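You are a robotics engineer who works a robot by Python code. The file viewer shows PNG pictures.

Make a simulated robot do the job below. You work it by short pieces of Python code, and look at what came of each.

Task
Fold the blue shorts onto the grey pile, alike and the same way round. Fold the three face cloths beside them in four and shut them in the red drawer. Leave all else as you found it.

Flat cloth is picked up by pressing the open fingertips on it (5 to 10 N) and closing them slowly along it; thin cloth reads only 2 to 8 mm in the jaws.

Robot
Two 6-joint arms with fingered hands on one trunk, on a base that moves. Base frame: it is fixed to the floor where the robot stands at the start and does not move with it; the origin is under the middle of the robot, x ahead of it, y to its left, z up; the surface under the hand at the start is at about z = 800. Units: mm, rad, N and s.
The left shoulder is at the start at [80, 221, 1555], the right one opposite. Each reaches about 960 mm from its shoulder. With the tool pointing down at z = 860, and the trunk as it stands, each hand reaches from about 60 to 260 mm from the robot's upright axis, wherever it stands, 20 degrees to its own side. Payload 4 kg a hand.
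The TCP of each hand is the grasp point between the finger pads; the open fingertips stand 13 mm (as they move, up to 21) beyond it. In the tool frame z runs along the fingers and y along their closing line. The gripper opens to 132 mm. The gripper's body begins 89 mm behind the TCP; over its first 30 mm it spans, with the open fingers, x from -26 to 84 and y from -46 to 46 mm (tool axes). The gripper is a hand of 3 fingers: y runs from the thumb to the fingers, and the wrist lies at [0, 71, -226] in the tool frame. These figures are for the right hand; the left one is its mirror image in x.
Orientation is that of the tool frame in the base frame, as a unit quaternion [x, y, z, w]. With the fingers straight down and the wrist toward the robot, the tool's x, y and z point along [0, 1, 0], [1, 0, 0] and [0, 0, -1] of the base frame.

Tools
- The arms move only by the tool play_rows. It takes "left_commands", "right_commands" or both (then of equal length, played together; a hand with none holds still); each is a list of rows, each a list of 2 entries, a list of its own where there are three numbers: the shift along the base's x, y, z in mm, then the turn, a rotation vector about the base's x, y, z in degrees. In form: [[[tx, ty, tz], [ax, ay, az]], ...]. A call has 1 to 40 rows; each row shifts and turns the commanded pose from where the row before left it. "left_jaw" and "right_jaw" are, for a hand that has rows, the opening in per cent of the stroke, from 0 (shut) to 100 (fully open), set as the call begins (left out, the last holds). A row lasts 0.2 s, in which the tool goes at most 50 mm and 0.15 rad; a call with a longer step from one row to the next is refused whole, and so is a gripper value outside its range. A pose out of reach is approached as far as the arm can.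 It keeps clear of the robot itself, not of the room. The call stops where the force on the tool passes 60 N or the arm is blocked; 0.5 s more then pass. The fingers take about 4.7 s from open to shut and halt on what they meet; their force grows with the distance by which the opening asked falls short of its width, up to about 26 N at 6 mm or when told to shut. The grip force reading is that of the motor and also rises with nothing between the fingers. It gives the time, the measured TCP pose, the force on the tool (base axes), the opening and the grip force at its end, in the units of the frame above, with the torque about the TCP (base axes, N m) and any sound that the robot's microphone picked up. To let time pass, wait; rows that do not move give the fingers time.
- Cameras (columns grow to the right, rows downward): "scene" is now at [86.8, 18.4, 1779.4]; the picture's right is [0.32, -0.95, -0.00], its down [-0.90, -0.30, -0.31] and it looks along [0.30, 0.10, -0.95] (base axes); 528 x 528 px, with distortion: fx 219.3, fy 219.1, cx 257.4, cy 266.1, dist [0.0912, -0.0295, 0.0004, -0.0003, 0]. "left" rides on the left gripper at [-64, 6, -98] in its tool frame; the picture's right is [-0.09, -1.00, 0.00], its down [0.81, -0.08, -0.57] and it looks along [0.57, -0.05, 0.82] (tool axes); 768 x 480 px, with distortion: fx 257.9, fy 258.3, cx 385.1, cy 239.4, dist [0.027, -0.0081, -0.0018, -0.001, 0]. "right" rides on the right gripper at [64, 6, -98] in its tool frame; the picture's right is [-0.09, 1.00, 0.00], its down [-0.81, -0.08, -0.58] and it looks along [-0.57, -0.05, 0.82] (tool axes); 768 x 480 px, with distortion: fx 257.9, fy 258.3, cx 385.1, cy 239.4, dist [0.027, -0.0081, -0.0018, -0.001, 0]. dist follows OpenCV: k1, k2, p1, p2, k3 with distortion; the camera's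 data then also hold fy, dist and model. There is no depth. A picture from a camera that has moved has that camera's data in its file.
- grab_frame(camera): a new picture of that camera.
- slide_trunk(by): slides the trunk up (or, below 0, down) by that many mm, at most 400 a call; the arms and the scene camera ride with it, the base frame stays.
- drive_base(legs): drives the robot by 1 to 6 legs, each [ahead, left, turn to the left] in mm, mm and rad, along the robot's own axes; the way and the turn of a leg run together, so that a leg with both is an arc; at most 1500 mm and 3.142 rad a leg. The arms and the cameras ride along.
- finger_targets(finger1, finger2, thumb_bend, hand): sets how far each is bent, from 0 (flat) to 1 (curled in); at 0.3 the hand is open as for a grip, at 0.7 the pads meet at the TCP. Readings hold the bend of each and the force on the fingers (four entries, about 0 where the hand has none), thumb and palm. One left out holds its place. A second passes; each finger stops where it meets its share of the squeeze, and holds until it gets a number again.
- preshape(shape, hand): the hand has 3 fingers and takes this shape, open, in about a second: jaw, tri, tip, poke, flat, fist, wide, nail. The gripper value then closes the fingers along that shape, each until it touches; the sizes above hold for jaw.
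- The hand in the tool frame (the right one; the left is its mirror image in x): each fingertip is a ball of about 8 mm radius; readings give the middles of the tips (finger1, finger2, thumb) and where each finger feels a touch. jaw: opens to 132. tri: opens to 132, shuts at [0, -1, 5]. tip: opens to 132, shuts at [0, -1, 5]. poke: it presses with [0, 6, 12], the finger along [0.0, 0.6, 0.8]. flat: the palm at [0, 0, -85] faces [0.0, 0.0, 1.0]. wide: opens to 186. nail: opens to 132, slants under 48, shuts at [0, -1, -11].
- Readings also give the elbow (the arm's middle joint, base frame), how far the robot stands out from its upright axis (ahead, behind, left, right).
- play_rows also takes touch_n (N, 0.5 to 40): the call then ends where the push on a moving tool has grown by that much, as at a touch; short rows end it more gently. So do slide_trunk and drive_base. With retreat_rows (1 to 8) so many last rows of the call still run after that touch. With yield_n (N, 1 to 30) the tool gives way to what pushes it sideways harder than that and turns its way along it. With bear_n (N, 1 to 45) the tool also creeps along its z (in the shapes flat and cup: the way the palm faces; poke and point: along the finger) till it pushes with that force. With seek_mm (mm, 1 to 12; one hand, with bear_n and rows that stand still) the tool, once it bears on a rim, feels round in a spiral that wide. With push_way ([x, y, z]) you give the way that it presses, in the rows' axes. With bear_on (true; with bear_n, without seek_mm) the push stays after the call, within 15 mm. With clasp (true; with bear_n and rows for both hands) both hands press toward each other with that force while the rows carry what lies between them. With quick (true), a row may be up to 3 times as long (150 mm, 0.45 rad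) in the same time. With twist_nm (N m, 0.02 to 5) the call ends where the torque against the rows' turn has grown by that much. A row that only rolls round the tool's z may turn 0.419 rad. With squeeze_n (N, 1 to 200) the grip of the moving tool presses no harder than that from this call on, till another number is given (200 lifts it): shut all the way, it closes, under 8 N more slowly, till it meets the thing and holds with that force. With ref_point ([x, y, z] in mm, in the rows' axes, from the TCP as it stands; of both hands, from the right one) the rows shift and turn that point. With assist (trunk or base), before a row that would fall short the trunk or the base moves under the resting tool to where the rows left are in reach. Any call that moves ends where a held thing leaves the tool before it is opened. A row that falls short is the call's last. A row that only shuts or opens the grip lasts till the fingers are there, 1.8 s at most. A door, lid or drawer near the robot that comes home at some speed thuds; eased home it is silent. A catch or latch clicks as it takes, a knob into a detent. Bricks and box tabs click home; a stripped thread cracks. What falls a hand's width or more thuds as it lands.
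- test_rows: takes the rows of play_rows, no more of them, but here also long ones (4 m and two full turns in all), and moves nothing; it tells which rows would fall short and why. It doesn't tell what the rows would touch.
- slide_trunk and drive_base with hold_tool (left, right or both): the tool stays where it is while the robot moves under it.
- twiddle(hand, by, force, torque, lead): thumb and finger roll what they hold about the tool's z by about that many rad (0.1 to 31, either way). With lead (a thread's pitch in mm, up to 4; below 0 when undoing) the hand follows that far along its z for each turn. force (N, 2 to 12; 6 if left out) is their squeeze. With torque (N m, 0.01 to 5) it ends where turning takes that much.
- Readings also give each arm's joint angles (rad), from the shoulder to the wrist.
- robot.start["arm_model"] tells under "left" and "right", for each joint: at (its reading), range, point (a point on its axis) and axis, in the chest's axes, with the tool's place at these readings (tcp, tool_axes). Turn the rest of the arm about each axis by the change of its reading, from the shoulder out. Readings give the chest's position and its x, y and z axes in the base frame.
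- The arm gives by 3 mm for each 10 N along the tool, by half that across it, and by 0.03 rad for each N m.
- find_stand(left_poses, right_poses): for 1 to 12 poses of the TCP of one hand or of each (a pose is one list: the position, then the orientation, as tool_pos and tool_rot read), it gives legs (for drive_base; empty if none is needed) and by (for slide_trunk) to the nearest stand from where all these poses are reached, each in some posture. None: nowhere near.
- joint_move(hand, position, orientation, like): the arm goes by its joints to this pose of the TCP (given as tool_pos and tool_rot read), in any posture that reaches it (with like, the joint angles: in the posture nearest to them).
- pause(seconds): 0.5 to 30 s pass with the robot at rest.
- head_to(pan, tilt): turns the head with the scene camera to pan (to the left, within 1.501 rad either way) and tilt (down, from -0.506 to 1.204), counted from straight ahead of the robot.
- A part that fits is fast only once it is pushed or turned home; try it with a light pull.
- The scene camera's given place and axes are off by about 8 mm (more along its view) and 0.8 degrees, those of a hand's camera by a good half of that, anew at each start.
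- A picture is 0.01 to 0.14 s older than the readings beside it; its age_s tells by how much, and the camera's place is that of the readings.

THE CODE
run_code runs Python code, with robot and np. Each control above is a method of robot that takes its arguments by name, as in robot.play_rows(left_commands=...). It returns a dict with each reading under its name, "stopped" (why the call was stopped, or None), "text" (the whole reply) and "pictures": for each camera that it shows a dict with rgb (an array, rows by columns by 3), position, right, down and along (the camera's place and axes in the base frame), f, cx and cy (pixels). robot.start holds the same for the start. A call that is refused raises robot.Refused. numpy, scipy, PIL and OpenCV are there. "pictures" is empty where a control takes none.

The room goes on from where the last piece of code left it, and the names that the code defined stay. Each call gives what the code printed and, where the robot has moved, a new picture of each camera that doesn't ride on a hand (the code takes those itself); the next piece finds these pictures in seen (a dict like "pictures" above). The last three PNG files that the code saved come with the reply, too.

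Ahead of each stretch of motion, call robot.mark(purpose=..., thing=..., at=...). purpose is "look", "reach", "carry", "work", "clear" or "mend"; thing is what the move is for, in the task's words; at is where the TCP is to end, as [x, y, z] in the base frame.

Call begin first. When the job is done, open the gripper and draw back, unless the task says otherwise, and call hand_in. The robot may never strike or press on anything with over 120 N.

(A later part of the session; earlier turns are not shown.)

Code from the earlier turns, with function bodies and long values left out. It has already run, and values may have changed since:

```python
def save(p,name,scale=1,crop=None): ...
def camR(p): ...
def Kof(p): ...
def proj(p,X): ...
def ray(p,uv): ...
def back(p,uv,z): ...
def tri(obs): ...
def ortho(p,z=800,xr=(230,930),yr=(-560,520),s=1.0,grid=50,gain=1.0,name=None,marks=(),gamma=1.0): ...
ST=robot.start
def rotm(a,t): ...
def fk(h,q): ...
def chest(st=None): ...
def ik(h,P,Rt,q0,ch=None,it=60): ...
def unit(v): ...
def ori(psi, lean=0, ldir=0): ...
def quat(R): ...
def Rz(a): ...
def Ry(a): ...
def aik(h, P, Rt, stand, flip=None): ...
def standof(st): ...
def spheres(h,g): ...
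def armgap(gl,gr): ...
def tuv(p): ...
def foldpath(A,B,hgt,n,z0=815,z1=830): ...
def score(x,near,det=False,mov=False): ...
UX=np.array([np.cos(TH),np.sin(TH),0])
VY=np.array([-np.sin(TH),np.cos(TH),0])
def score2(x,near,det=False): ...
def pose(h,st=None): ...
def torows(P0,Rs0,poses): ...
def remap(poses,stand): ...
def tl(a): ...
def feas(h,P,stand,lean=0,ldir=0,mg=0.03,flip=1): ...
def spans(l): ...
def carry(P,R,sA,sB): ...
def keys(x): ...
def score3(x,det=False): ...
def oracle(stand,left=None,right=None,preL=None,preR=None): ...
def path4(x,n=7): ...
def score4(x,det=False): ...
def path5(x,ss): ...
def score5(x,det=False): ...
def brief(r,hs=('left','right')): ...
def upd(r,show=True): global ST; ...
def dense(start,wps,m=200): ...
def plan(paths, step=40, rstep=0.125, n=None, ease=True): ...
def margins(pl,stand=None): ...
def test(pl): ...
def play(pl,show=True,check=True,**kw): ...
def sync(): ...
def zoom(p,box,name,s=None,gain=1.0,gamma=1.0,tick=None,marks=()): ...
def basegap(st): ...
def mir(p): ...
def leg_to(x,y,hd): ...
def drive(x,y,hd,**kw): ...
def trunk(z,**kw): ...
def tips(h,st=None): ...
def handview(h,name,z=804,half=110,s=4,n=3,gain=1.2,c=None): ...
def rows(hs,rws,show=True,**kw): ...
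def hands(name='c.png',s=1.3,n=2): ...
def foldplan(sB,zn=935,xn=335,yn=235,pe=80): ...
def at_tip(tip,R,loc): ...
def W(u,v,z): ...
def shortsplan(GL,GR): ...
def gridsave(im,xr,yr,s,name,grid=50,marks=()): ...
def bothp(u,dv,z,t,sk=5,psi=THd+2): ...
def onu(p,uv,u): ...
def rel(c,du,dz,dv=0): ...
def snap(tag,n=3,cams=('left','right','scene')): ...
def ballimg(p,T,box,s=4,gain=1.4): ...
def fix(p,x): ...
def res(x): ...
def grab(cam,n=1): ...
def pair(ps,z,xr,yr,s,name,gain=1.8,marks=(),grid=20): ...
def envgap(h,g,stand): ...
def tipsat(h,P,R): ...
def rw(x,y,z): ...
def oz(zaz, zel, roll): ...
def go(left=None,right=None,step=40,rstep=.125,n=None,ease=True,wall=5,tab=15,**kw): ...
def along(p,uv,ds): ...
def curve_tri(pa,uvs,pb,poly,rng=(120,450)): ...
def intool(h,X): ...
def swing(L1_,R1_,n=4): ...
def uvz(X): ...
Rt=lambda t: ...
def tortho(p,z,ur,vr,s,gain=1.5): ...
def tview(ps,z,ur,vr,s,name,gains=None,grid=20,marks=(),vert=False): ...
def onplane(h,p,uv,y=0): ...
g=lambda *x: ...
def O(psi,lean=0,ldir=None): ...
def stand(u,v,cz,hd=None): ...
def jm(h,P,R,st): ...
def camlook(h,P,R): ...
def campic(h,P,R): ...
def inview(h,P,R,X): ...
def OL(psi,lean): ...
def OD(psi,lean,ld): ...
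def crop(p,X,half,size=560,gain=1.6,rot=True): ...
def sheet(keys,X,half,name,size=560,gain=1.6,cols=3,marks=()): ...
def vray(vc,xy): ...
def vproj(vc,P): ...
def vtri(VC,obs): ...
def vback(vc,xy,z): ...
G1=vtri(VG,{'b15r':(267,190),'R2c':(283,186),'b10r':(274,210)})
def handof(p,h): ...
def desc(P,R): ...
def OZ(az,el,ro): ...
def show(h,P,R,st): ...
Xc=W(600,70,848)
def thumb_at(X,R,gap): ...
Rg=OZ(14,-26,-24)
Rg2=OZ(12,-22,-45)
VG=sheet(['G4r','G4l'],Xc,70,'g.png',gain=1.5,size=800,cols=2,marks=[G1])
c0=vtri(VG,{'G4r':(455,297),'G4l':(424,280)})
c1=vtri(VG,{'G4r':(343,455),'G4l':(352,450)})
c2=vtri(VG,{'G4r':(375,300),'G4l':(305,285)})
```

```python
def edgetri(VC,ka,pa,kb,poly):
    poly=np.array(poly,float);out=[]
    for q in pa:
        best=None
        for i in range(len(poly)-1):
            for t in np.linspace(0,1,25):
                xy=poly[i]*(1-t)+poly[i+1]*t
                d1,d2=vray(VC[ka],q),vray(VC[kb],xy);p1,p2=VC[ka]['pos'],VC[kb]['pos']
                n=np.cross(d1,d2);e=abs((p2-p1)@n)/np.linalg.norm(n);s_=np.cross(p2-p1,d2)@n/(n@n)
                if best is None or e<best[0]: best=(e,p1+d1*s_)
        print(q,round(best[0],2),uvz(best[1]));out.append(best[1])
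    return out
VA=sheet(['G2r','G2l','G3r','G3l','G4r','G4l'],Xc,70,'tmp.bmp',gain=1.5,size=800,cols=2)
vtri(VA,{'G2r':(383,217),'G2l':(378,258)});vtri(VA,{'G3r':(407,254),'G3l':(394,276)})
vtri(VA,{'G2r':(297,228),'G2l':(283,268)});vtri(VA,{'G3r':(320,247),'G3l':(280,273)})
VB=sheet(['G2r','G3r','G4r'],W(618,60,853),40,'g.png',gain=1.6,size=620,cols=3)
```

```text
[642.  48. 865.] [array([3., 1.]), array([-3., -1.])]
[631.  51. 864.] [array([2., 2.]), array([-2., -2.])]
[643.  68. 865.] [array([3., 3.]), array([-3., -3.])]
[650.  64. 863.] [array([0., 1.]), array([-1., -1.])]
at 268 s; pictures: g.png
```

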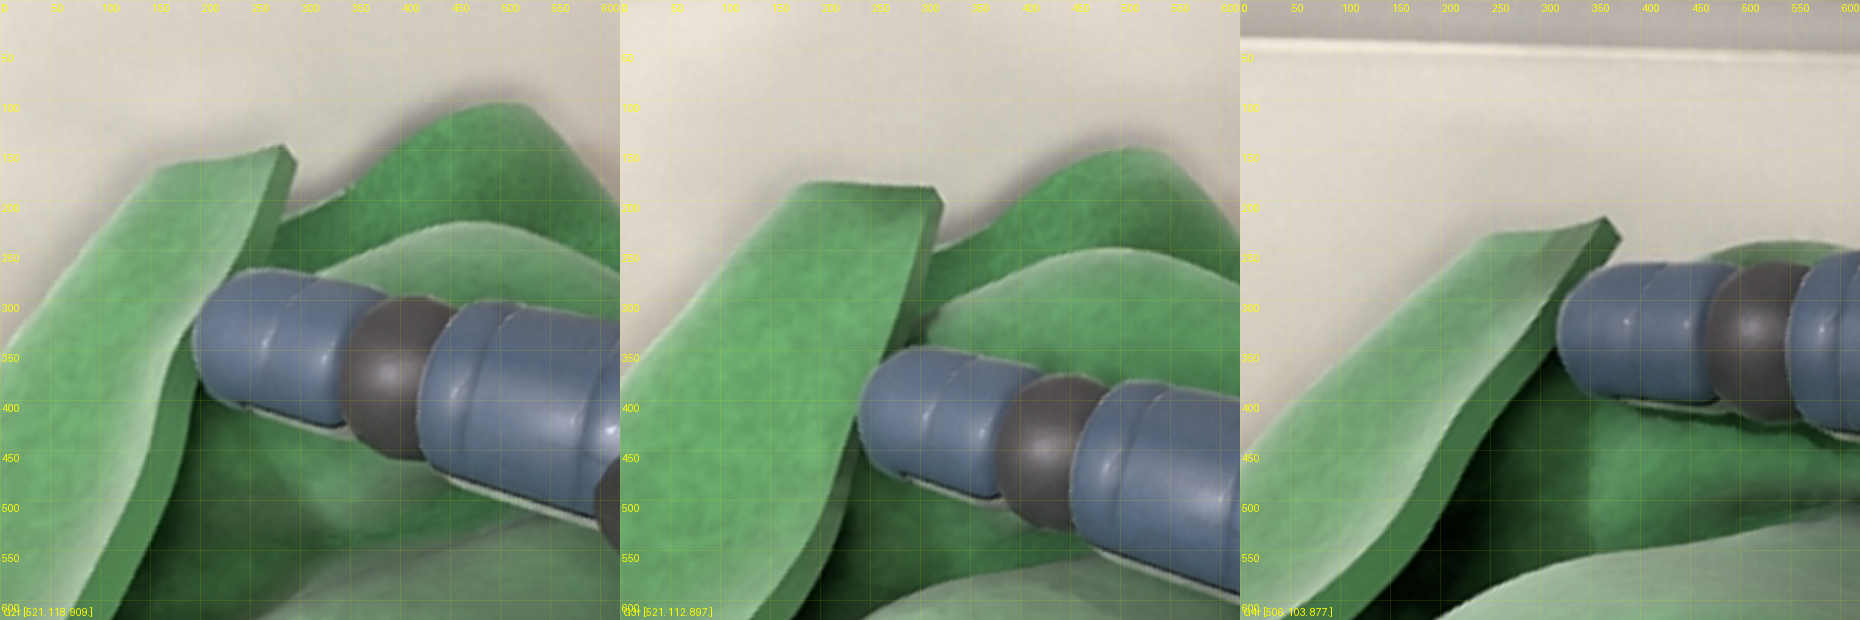

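```python
robot.mark(purpose='reach',thing='green face cloth',at=thumb_at(W(639,63,844),Rg2,8)[0].tolist())
r=go(right=[thumb_at(W(617,46,848),Rg2,53),thumb_at(W(632,43,845),Rg2,53),thumb_at(W(639,53,844),Rg2,53),thumb_at(W(639,63,844),Rg2,53)],n=7)
l,r_,s=snap('G5',3)
print([uvz(t) for t in tips('right')])
VG=sheet(['G5r','G5l'],W(625,65,850),60,'g.png',gain=1.5,size=800,cols=2)
```

```text
{'right': {'jm': 0.11, 'tab': 41, 'wall': 32, 'dq': 0.08}, 'gap': 201, 'n': 7}
t 270.2 stopped: None | stand [20.7, 208.8, -0.096, 1299.6]
  left [504.1, 268.8, 877.5] F [-1.0, 0.6, 5.0] gap 31.6 grip 0.0 ff [0.1, 0.0, 0.0, 0.0, 0.0, 0.0] q [0.325, -0.133, 0.0, 1.792, 1.433, -1.948, 0.052]
  right [910.5, 27.2, 868.4] F [1.1, 0.0, 0.1] gap 52.4 grip 0.1 ff [0.1, 0.0, 0.1, 0.0, 0.1, 0.0] q [-0.216, 0.855, 0.0, 0.588, -0.627, -0.894, -0.227]
  > right joints allow a turn about the tool's z of: [2.094, -1.571]
[array([643., 123., 881.]), array([653., 108., 896.]), array([640.,  64., 843.])]
at 270 s; pictures: scene, g.png
```

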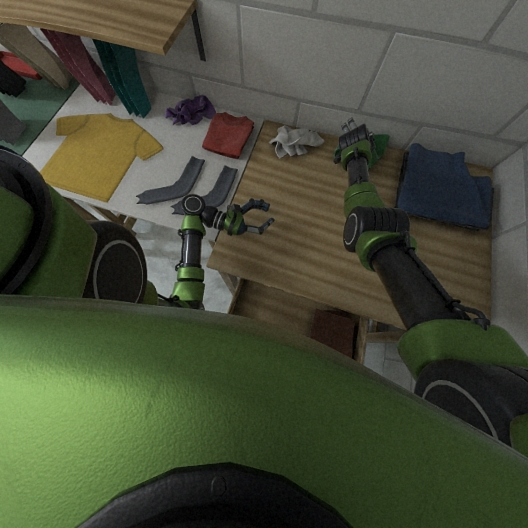

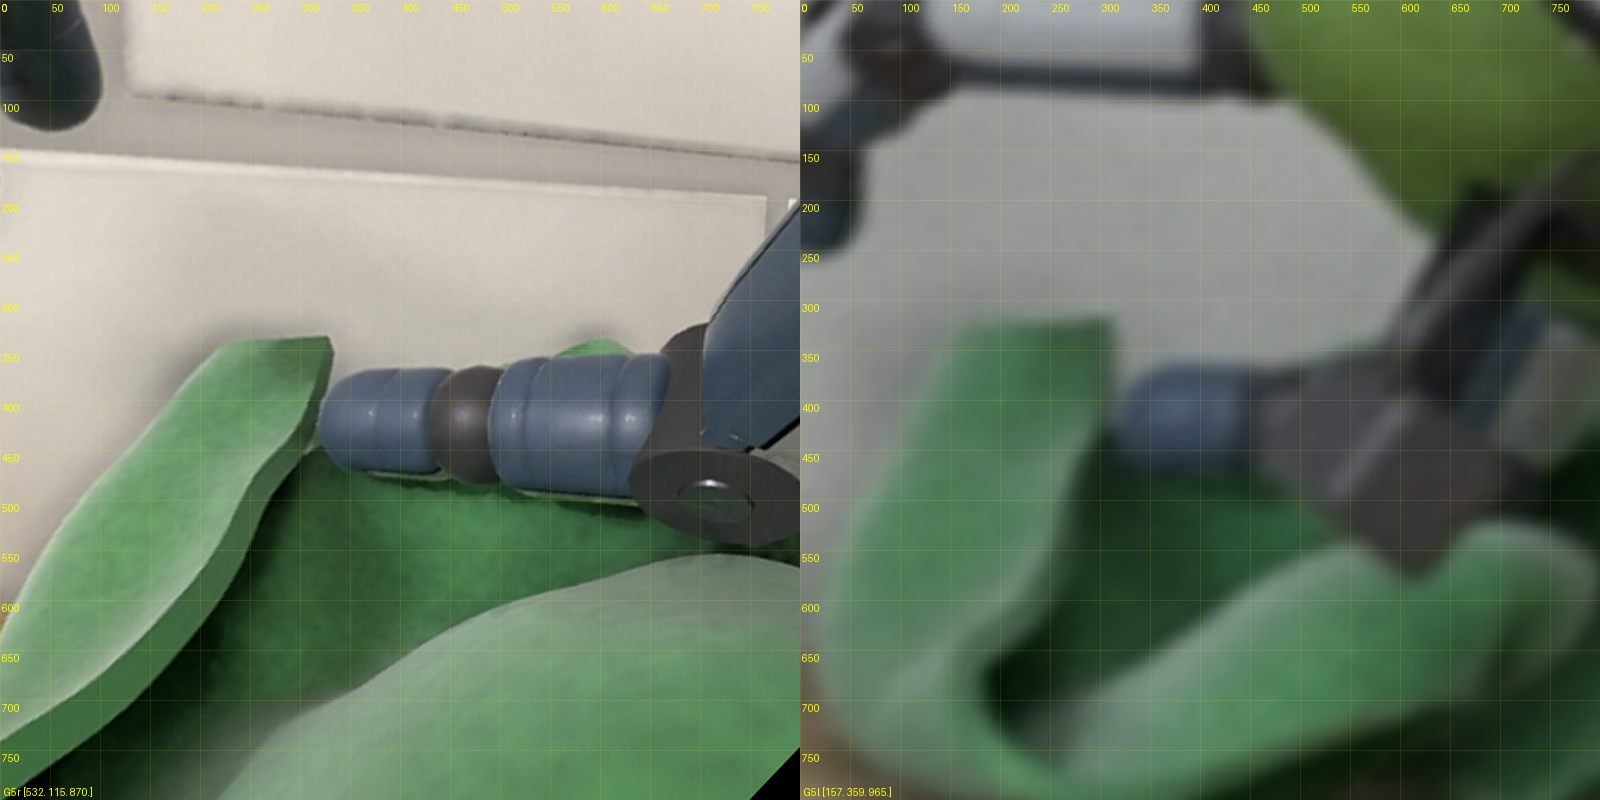

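```python
c0=vtri(VG,{'G5r':(330,345),'G5l':(312,325)})
c2=vtri(VG,{'G5r':(222,346),'G5l':(165,330)})
ee=edgetri(VG,'G5r',[(315,400),(285,445),(255,490),(215,570),(150,660)],'G5l',[(312,325),(310,385),(290,420),(272,480),(262,550),(240,600),(185,645),(165,690)])
VS=sheet(['G5s','G4s'],Xc,130,'g.png',gain=1.6,size=700,cols=2,marks=[c0,c2])
save(r_,'r.png',1.5)
```

```text
[653.  64. 856.] [array([ 2., -4.]), array([-2.,  4.])]
[672.  79. 854.] [array([ 0., -1.]), array([-0.,  1.])]
(315, 400) 0.02 [643.  72. 848.]
(285, 445) 0.03 [635.  80. 843.]
(255, 490) 0.1 [624.  88. 840.]
(215, 570) 0.12 [611.  97. 835.]
(150, 660) 0.02 [600. 106. 832.]
at 270 s; pictures: g.png, r.png
```

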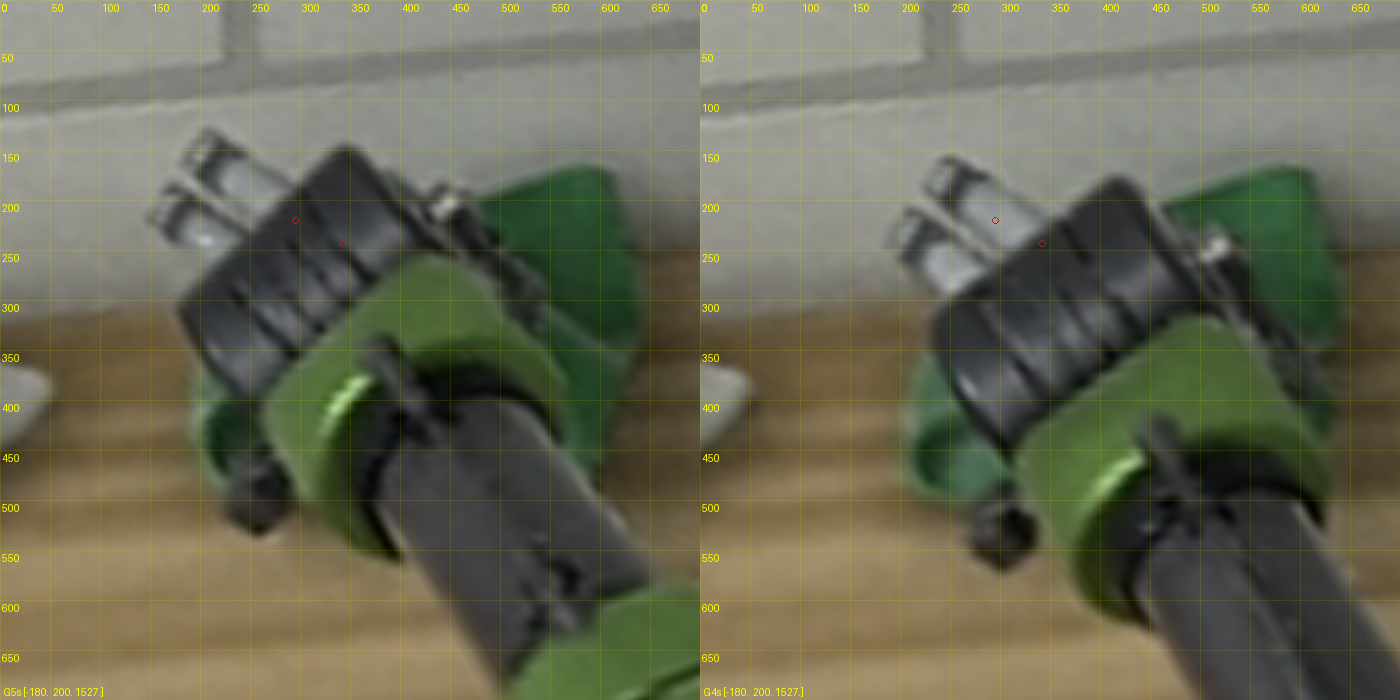

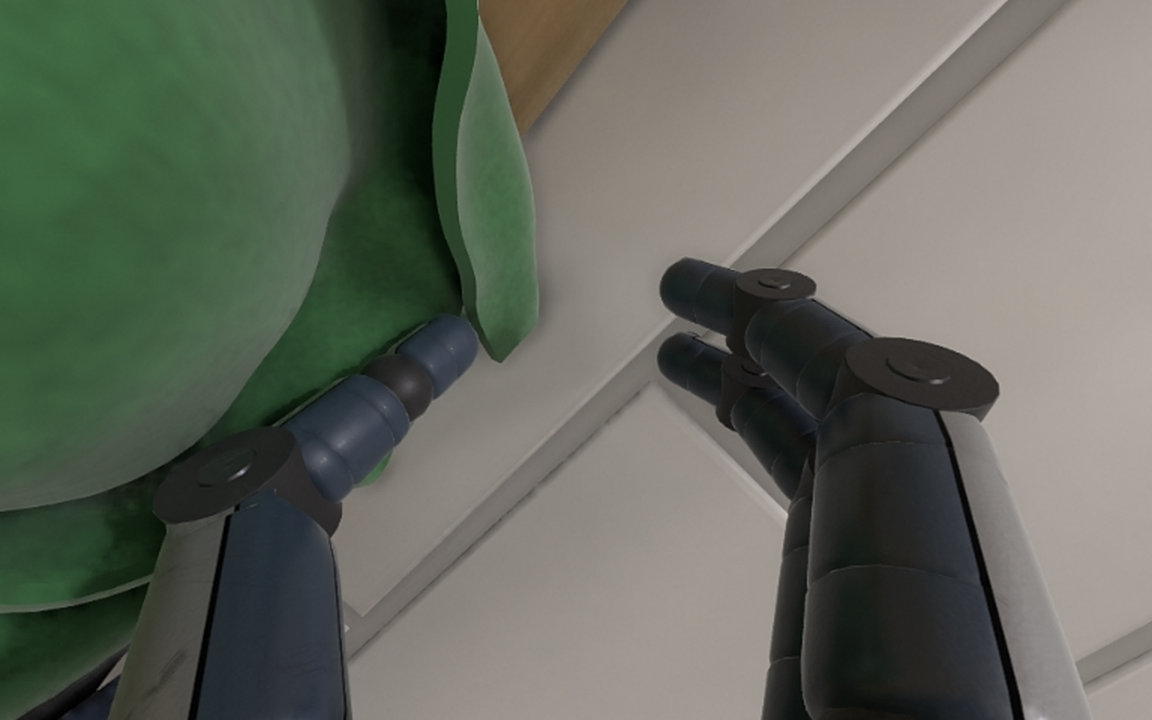

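```python
robot.mark(purpose='mend',thing='green face cloth',at=thumb_at(W(540,55,836),Rg2,53)[0].tolist())
Rg3=OZ(15,-32,-35)
r=go(right=[thumb_at(W(625,60,836),OZ(13,-25,-42),53),thumb_at(W(585,56,833),OZ(14,-29,-38),53),thumb_at(W(540,55,833),Rg3,53)],step=16)
l,r_,s=snap('G6',3)
print([uvz(t) for t in tips('right')])
VG=sheet(['G6r','G6l','G6s'],W(560,60,835),100,'g.png',gain=1.5,size=640,cols=3)
```

```text
{'right': {'jm': 0.13, 'tab': 41, 'wall': 36, 'dq': 0.1}, 'gap': 200, 'n': 9}
t 273.1 stopped: None | stand [20.3, 208.8, -0.096, 1299.6]
  left [504.1, 268.7, 877.6] F [-0.8, 0.5, 5.1] gap 31.6 grip 0.1 ff [0.0, 0.1, 0.0, 0.1, 0.0, 0.0] q [0.325, -0.133, 0.0, 1.791, 1.433, -1.948, 0.052]
  right [816.3, 25.3, 859.3] F [1.2, 0.1, 0.1] gap 52.4 grip 0.0 ff [0.0, 0.0, 0.0, 0.0, 0.1, 0.1] q [-0.201, 0.565, 0.0, 1.19, -0.365, -1.332, -0.469]
  > right joints allow a turn about the tool's z of: [3.665, -2.094]
[array([553., 110., 874.]), array([565.,  94., 886.]), array([540.,  56., 832.])]
at 273 s; pictures: scene, g.png
```

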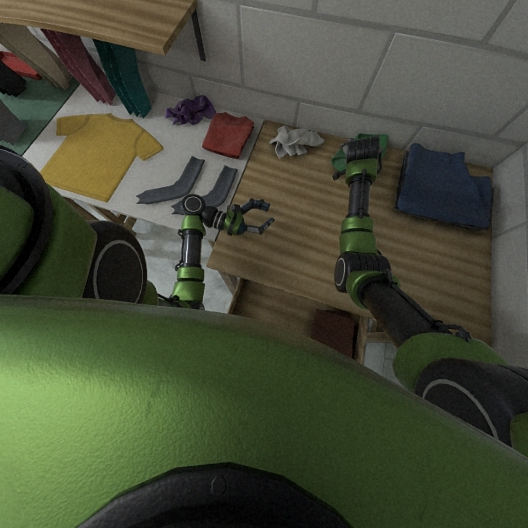

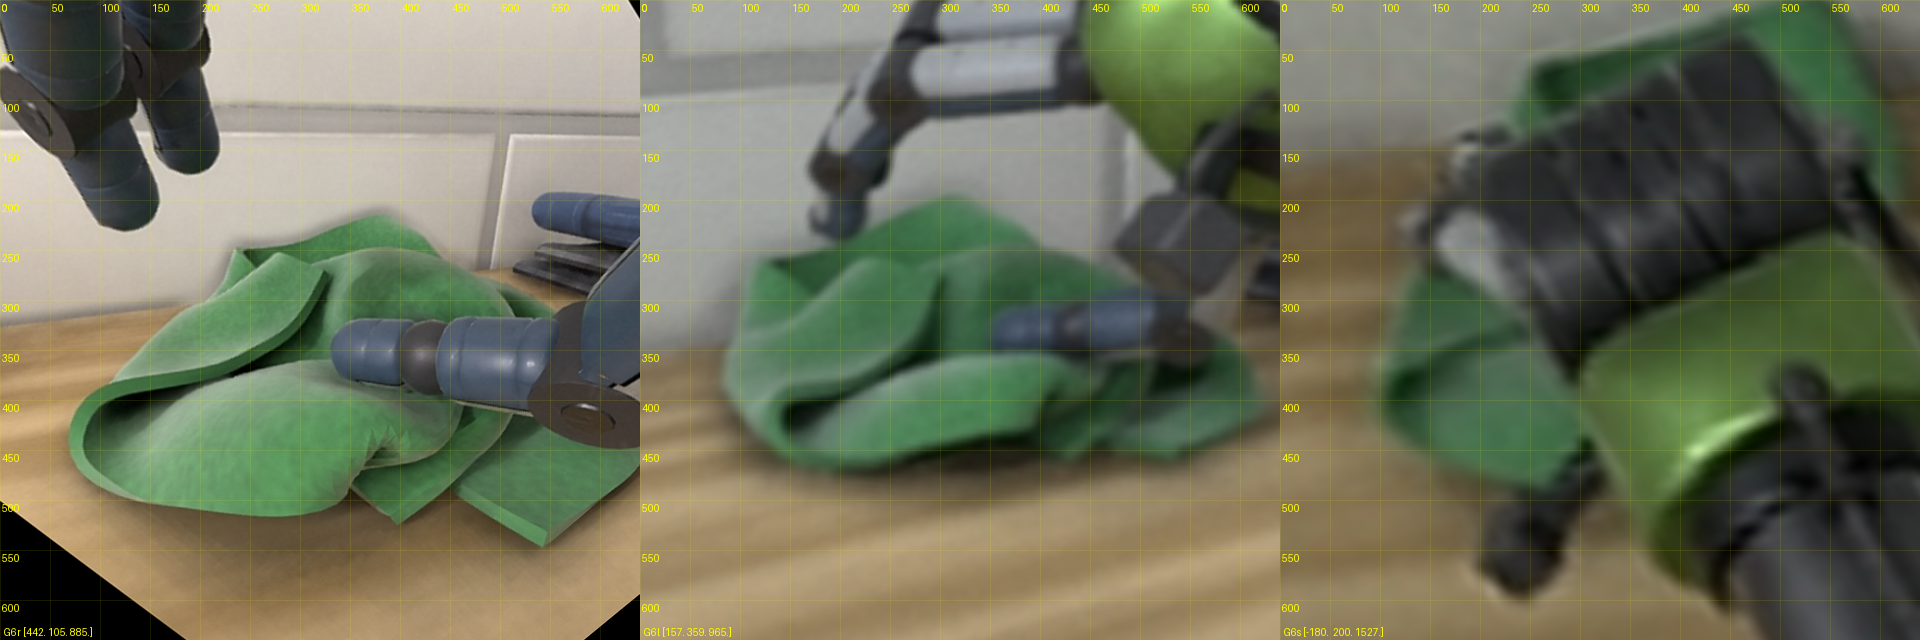

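```python
g1=vtri(VG,{'G6r':(326,272),'G6l':(303,277)})
g3=vtri(VG,{'G6r':(545,538),'G6l':(535,455)})
g4=vtri(VG,{'G6r':(398,522),'G6l':(430,460)})
print(uvz(vback(VG['G6r'],(545,546),800)),uvz(vback(VG['G6r'],(457,490),800)),uvz(vback(VG['G6r'],(638,462),802)),uvz(vback(VG['G6r'],(398,523),800)))
tview([r_,l],805,(470,650),(-60,150),3.6,'t.png',gains=[1.5,1.5])
VG=sheet(['G6r','G6l'],W(535,15,815),65,'g.png',gain=1.6,size=760,cols=2)
```

```text
[586.  47. 842.] [array([0., 0.]), array([-0., -1.])]
[492.  32. 803.] [array([ 1., -0.]), array([-1.,  0.])]
[507.  60. 804.] [array([3., 1.]), array([-2., -0.])]
[492.  31. 800.] [514.  38. 800.] [503. -15. 802.] [510.  59. 800.]
at 273 s; pictures: t.png, g.png
```

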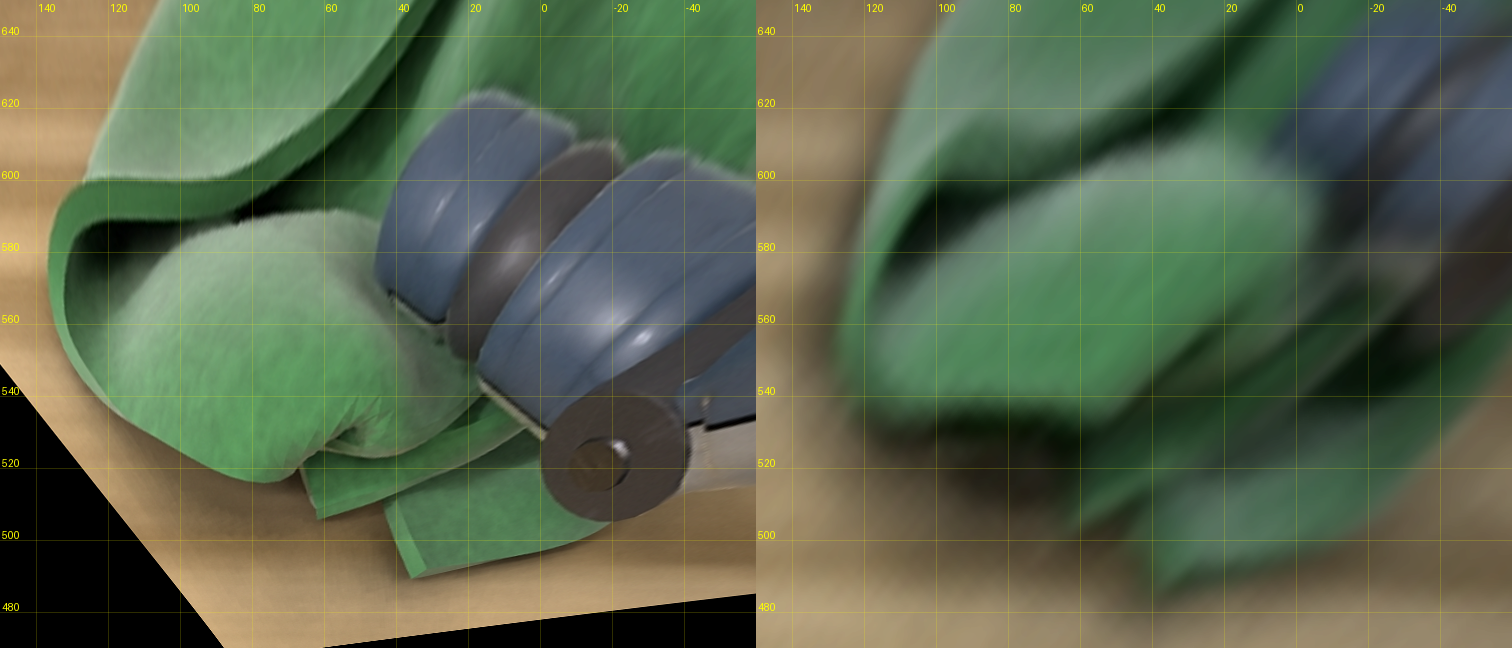

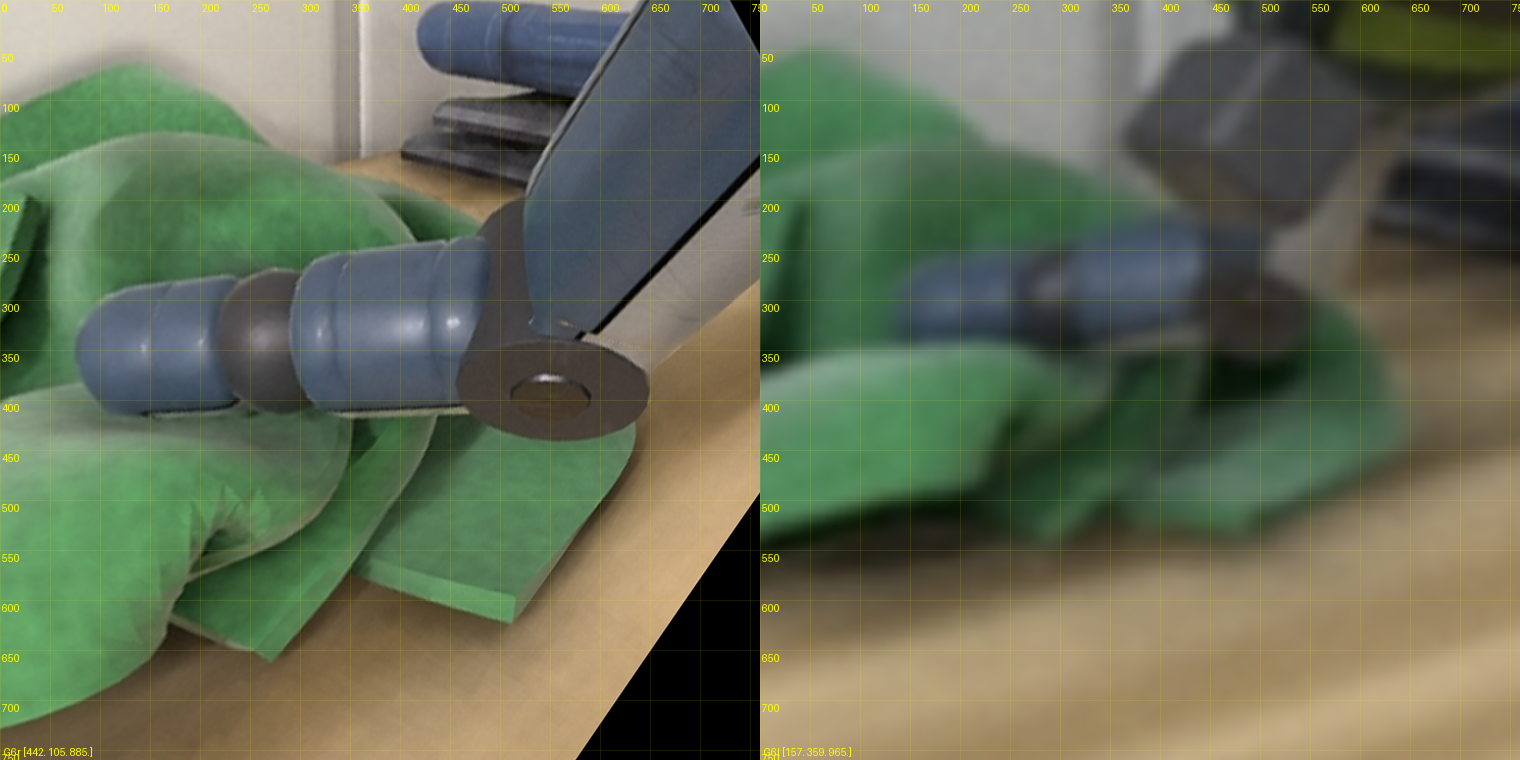

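```python
def nf_at(X,R,gap): return (X-R@np.array([-11.6,gap/2+7.8,4.8]),R)
R1=OZ(13,-58,90); st=standof(ST)
F=W(512,-13,813)
for X,R in [(F,R1),(W(450,15,813),OZ(13,-72,90)),(W(390,45,813),OZ(13,-90,90)),(W(410,45,813),OZ(13,-90,90))]: show('right',*nf_at(X,R,41),st)
P_=[(W(525,75,892),OZ(14,-38,-15)),(W(500,50,895),OZ(13,-48,35)),nf_at(W(496,-10,852),OZ(13,-56,82),41),nf_at(W(508,-13,824),R1,41)]
robot.mark(purpose='reach',thing='green face cloth',at=nf_at(F,R1,41)[0].tolist())
r=go(right=P_,step=30,rstep=.14,right_jaw=31)
l,r_,s=snap('G7',3)
print([uvz(t) for t in tips('right')])
tview([r_,l],805,(470,620),(-70,110),4,'t.png',gains=[1.5,1.5],marks=[F])
VG=sheet(['G7r','G7l'],W(520,10,815),65,'g.png',gain=1.6,size=760,cols=2,marks=[F-[0,0,8]])
```

```text
right [513.  16. 823.] az13 el-58 roll90 jm 0.56 [ 0.07  0.65  0.    1.01  0.84 -1.43  1.04] [ 81. 157. 189.]
right [453.  45. 821.] az13 el-72 roll90 jm 0.39 [ 0.01  0.6   0.    1.14  0.75 -1.62  1.31] [ 92. 192. 177.]
right [395.  75. 818.] az0 el-90 roll77 jm 0.21 [-0.07  0.64  0.    1.09  0.71 -1.8   1.56] [ 95. 215. 174.]
right [415.  75. 818.] az0 el-90 roll77 jm 0.25 [-0.07  0.72  0.    0.97  0.7  -1.76  1.52] [ 95. 195. 183.]
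{'right': {'jm': 0.17, 'tab': 71, 'wall': 128, 'dq': 0.11}, 'gap': 204, 'n': 19}
t 277.5 stopped: None | stand [20.2, 208.3, -0.096, 1299.6]
  left [503.9, 268.4, 877.7] F [-0.8, 0.1, 5.4] gap 31.6 grip 0.0 ff [0.0, 0.0, 0.1, 0.0, 0.1, 0.0] q [0.325, -0.133, 0.0, 1.792, 1.433, -1.948, 0.052]
  right [773.0, -32.8, 834.4] F [-1.3, 0.2, -2.0] gap 40.8 grip 0.0 ff [0.1, 0.0, 0.0, 0.0, 0.1, 0.0] q [0.068, 0.63, 0.0, 1.075, 0.831, -1.464, 1.072]
  > right joints allow a turn about the tool's z of: [1.571, -4.363]
[array([527.,  -8., 836.]), array([508., -13., 824.]), array([504.,  45., 831.])]
at 278 s; pictures: scene, t.png, g.png
```

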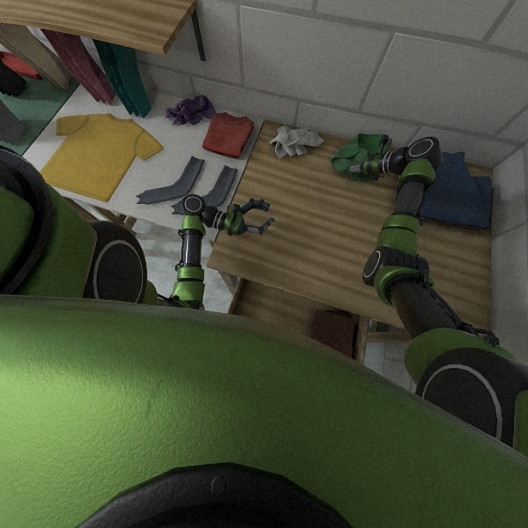

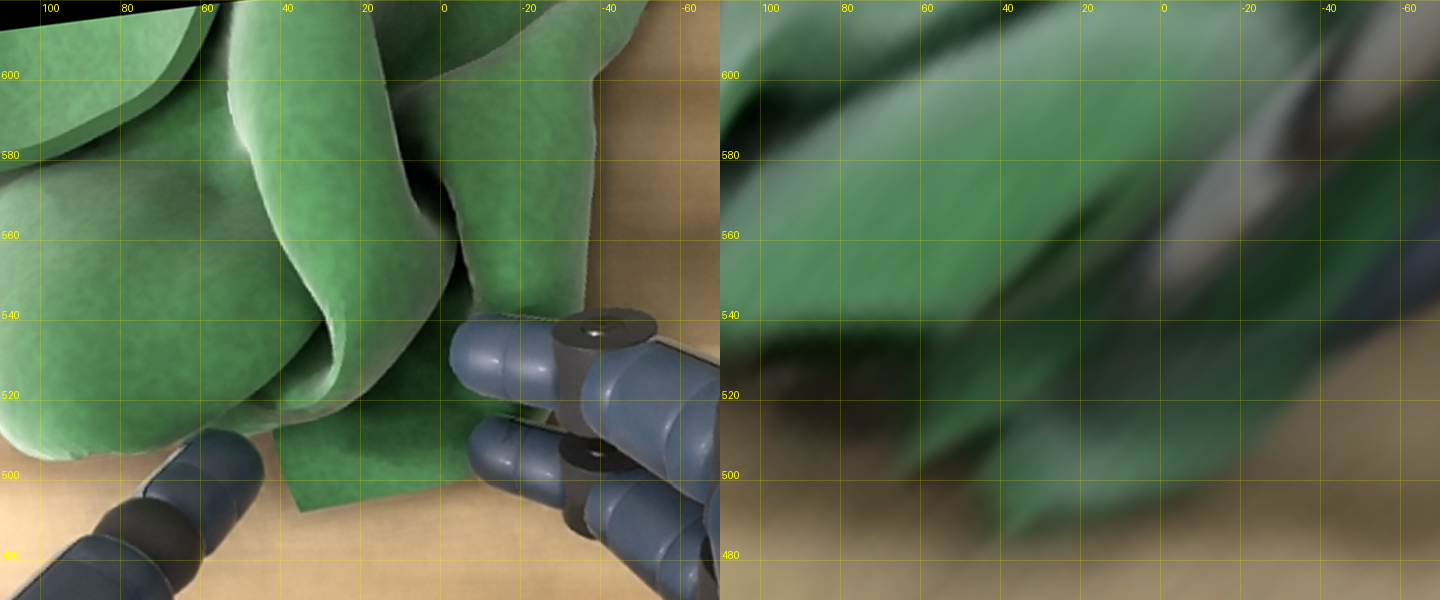

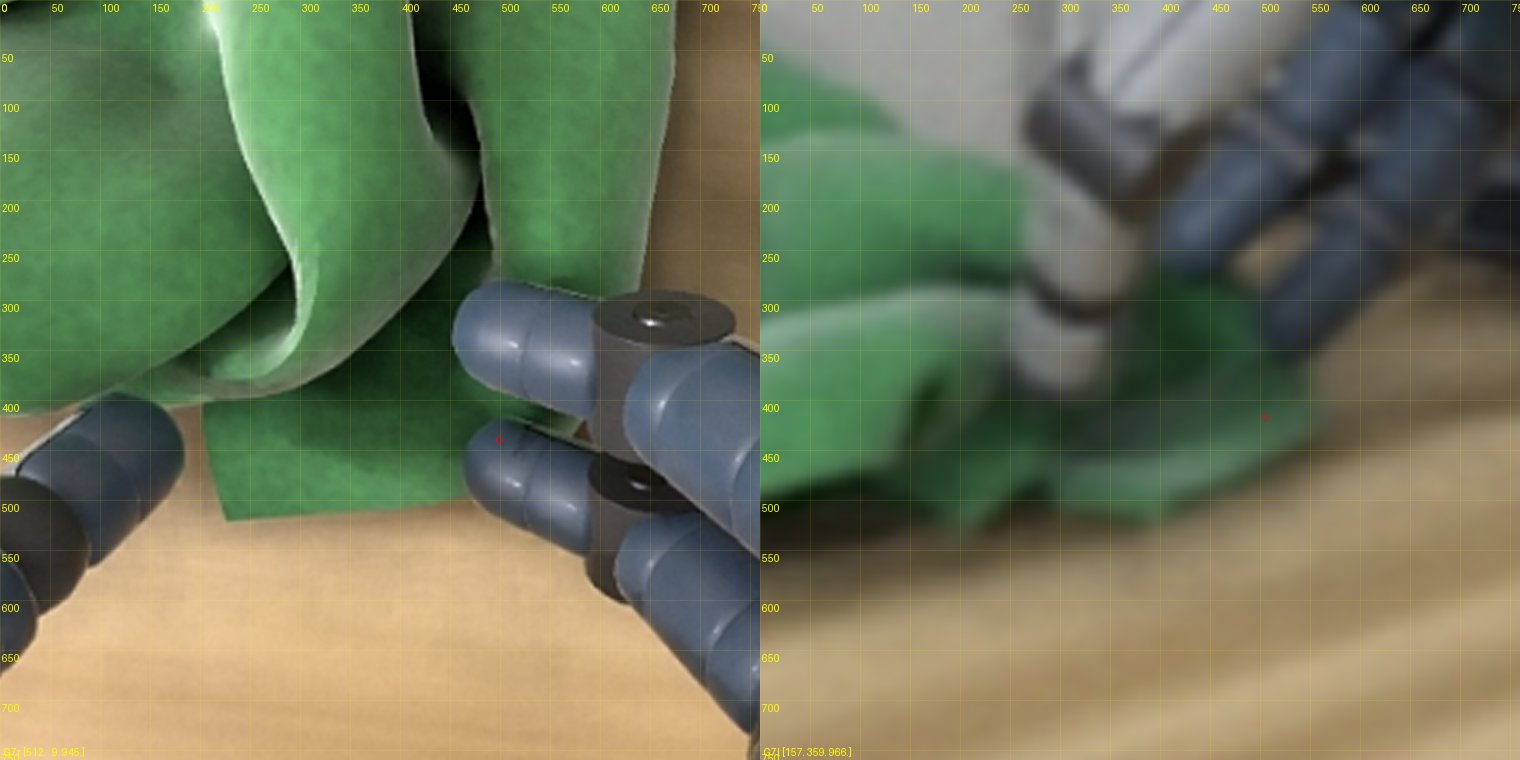

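```python
R1=OZ(13,-52,90)
robot.mark(purpose='work',thing='green face cloth',at=nf_at(W(400,45,812),R1,41)[0].tolist())
r=go(right=[nf_at(W(510,-6,812.5),R1,41)],n=3)
r=rows(['right'],[[[0,0,0],[0,0,0]]]*3,bear_n=5,push_way=[0,0,-1])
print([uvz(t) for t in tips('right')])
```

```text
{'right': {'jm': 0.58, 'tab': 73, 'wall': 160, 'dq': 0.03}, 'gap': 285, 'n': 3}
t 279.1 stopped: None | stand [20.2, 208.3, -0.096, 1299.6]
  left [504.0, 268.4, 877.6] F [-0.8, 0.2, 5.4] gap 31.6 grip 0.0 ff [0.1, 0.0, 0.1, 0.0, 0.0, 0.0] q [0.325, -0.133, 0.0, 1.791, 1.433, -1.948, 0.052]
  right [775.0, -26.8, 823.1] F [-1.9, -0.3, -1.1] gap 40.8 grip 0.0 ff [0.0, 0.1, 0.0, 0.0, 0.0, 0.0] q [0.066, 0.567, 0.0, 1.112, 0.876, -1.372, 0.981]
  > right joints allow a turn about the tool's z of: [1.571, -4.189]
t 280.0 stopped: None | stand [19.1, 208.5, -0.096, 1299.7]
  left [503.5, 268.5, 877.8] F [-0.9, 0.5, 5.0] gap 31.6 grip 0.0 ff [0.1, 0.1, 0.0, 0.1, 0.0, 0.1] q [0.325, -0.131, 0.0, 1.791, 1.433, -1.946, 0.051]
  right [775.0, -25.9, 821.2] F [-1.8, -1.3, 5.8] gap 41.2 grip 0.0 ff [0.0, 0.0, 0.1, 0.0, 0.0, 0.1] q [0.065, 0.567, 0.0, 1.103, 0.873, -1.361, 0.972]
  > right joints allow a turn about the tool's z of: [1.571, -4.189]
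[array([528.,  -1., 824.]), array([510.,  -7., 810.]), array([506.,  52., 818.])]
at 280 s; pictures: scene
```

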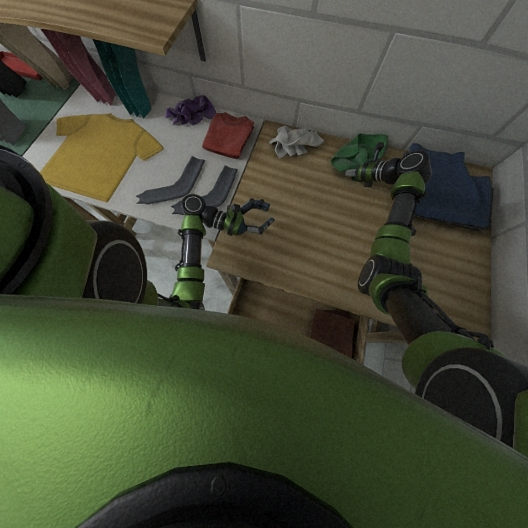

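```python
d=(UX*-112+VY*35); w=np.array([.5,.9,1,1,1,1,.9,.5]);w/=w.sum()
r=rows(['right'],[[(d*k).tolist(),[0,0,0]] for k in w],bear_n=4,push_way=[0,0,-1])
l,r_,s=snap('G8',3)
print([uvz(t) for t in tips('right')])
tview([r_,l],805,(340,520),(-50,150),3.8,'t.png',gains=[1.5,1.5])
VG=sheet(['G8r','G8l','G8s'],W(450,40,815),110,'g.png',gain=1.6,size=640,cols=3)
```

```text
t 282.2 stopped: None | stand [19.2, 208.6, -0.096, 1299.6]
  left [503.9, 268.6, 877.7] F [-0.9, 0.7, 4.9] gap 31.6 grip 0.1 ff [0.0, 0.0, 0.0, 0.0, 0.0, 0.0] q [0.325, -0.131, 0.0, 1.789, 1.433, -1.946, 0.052]
  right [667.7, 20.0, 821.5] F [0.2, -0.9, 4.8] gap 40.8 grip 0.1 ff [0.0, 0.0, 0.0, 0.0, 0.1, 0.1] q [0.005, 0.237, 0.0, 1.607, 0.833, -1.433, 1.143]
  > right joints allow a turn about the tool's z of: [1.396, -4.363]
[array([417.,  34., 825.]), array([399.,  29., 811.]), array([395.,  87., 818.])]
at 282 s; pictures: scene, t.png, g.png
```

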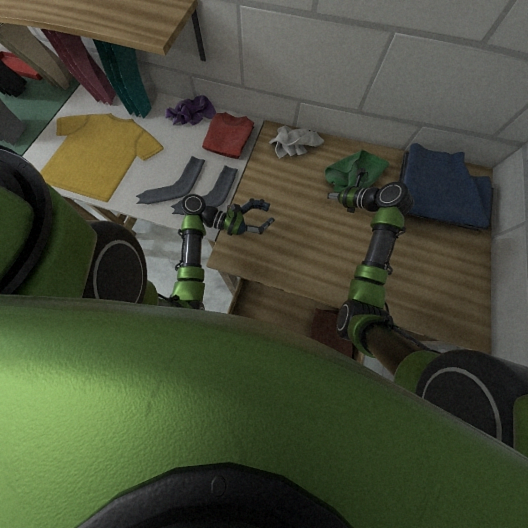

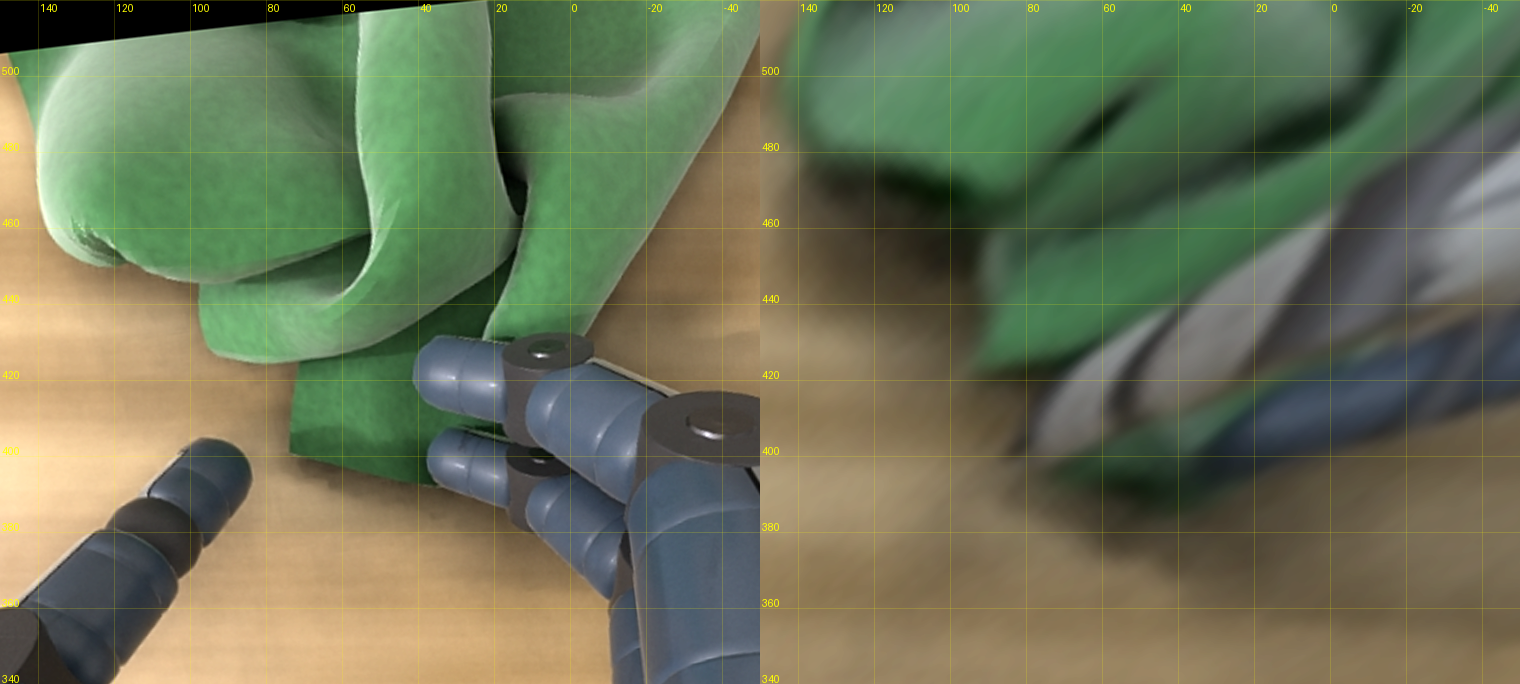

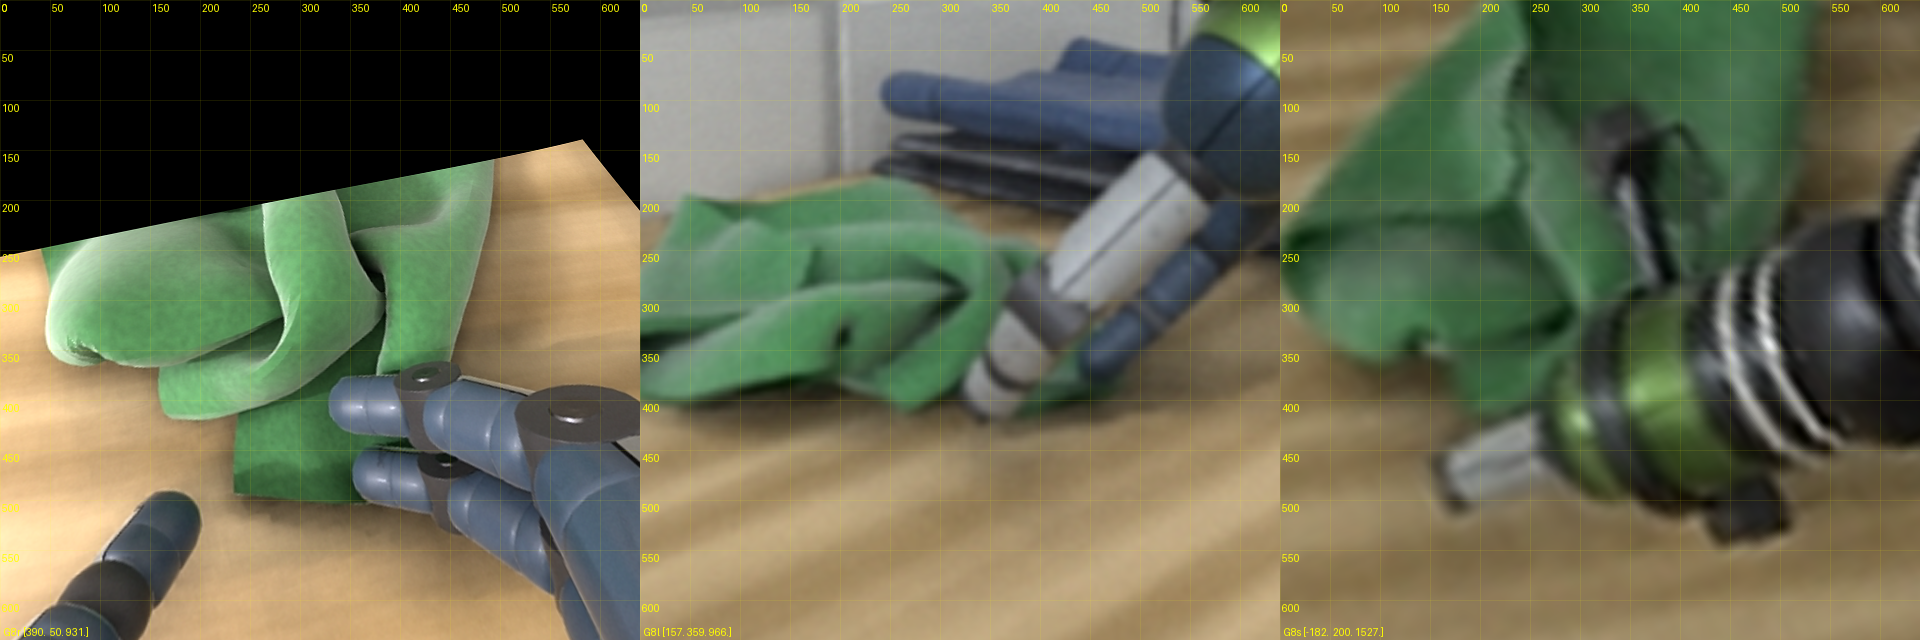

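```python
R2=O(-97,6)
Tp=W(415,66,819)
show('right',*thumb_at(Tp,R2,16),standof(ST))
robot.mark(purpose='reach',thing='green face cloth',at=thumb_at(Tp,R2,16)[0].tolist())
r=go(right=[(W(402,56,830),OZ(10,-60,92)),(W(408,52,832),OZ(0,-76,96)),thumb_at(Tp,R2,16)],step=20,rstep=.13,right_jaw=12)
l,r_,s=snap('G9',3)
print([uvz(t) for t in tips('right')])
tview([r_],805,(350,490),(-20,140),5,'t.png',gains=[1.8])
VG=sheet(['G9r','G9l'],W(415,50,810),60,'g.png',gain=1.8,size=700,cols=2)
```

```text
right [413.  50. 825.] az-97 el-84 roll0 jm 0.37 [-0.07  0.64  0.    1.14  0.59 -1.64  1.85] [101. 197. 174.]
{'right': {'jm': 0.37, 'tab': 78, 'wall': 196, 'dq': 0.12}, 'gap': 199, 'n': 9}
t 285.2 stopped: None | stand [20.4, 208.6, -0.096, 1299.6]
  left [504.0, 268.6, 877.6] F [-0.8, 0.6, 5.1] gap 31.6 grip 0.1 ff [0.0, 0.0, 0.0, 0.1, 0.0, 0.1] q [0.325, -0.133, 0.0, 1.792, 1.433, -1.948, 0.052]
  right [680.3, 10.6, 822.0] F [-1.2, 0.5, -3.2] gap 15.4 grip 0.1 ff [0.0, 0.0, 0.0, 0.0, 0.1, 0.0] q [-0.072, 0.628, 0.0, 1.161, 0.586, -1.646, 1.847]
  > right joints allow a turn about the tool's z of: [1.047, -0.873]
[array([422.,  32., 818.]), array([399.,  36., 818.]), array([414.,  66., 815.])]
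at 285 s; pictures: scene, t.png, g.png
```

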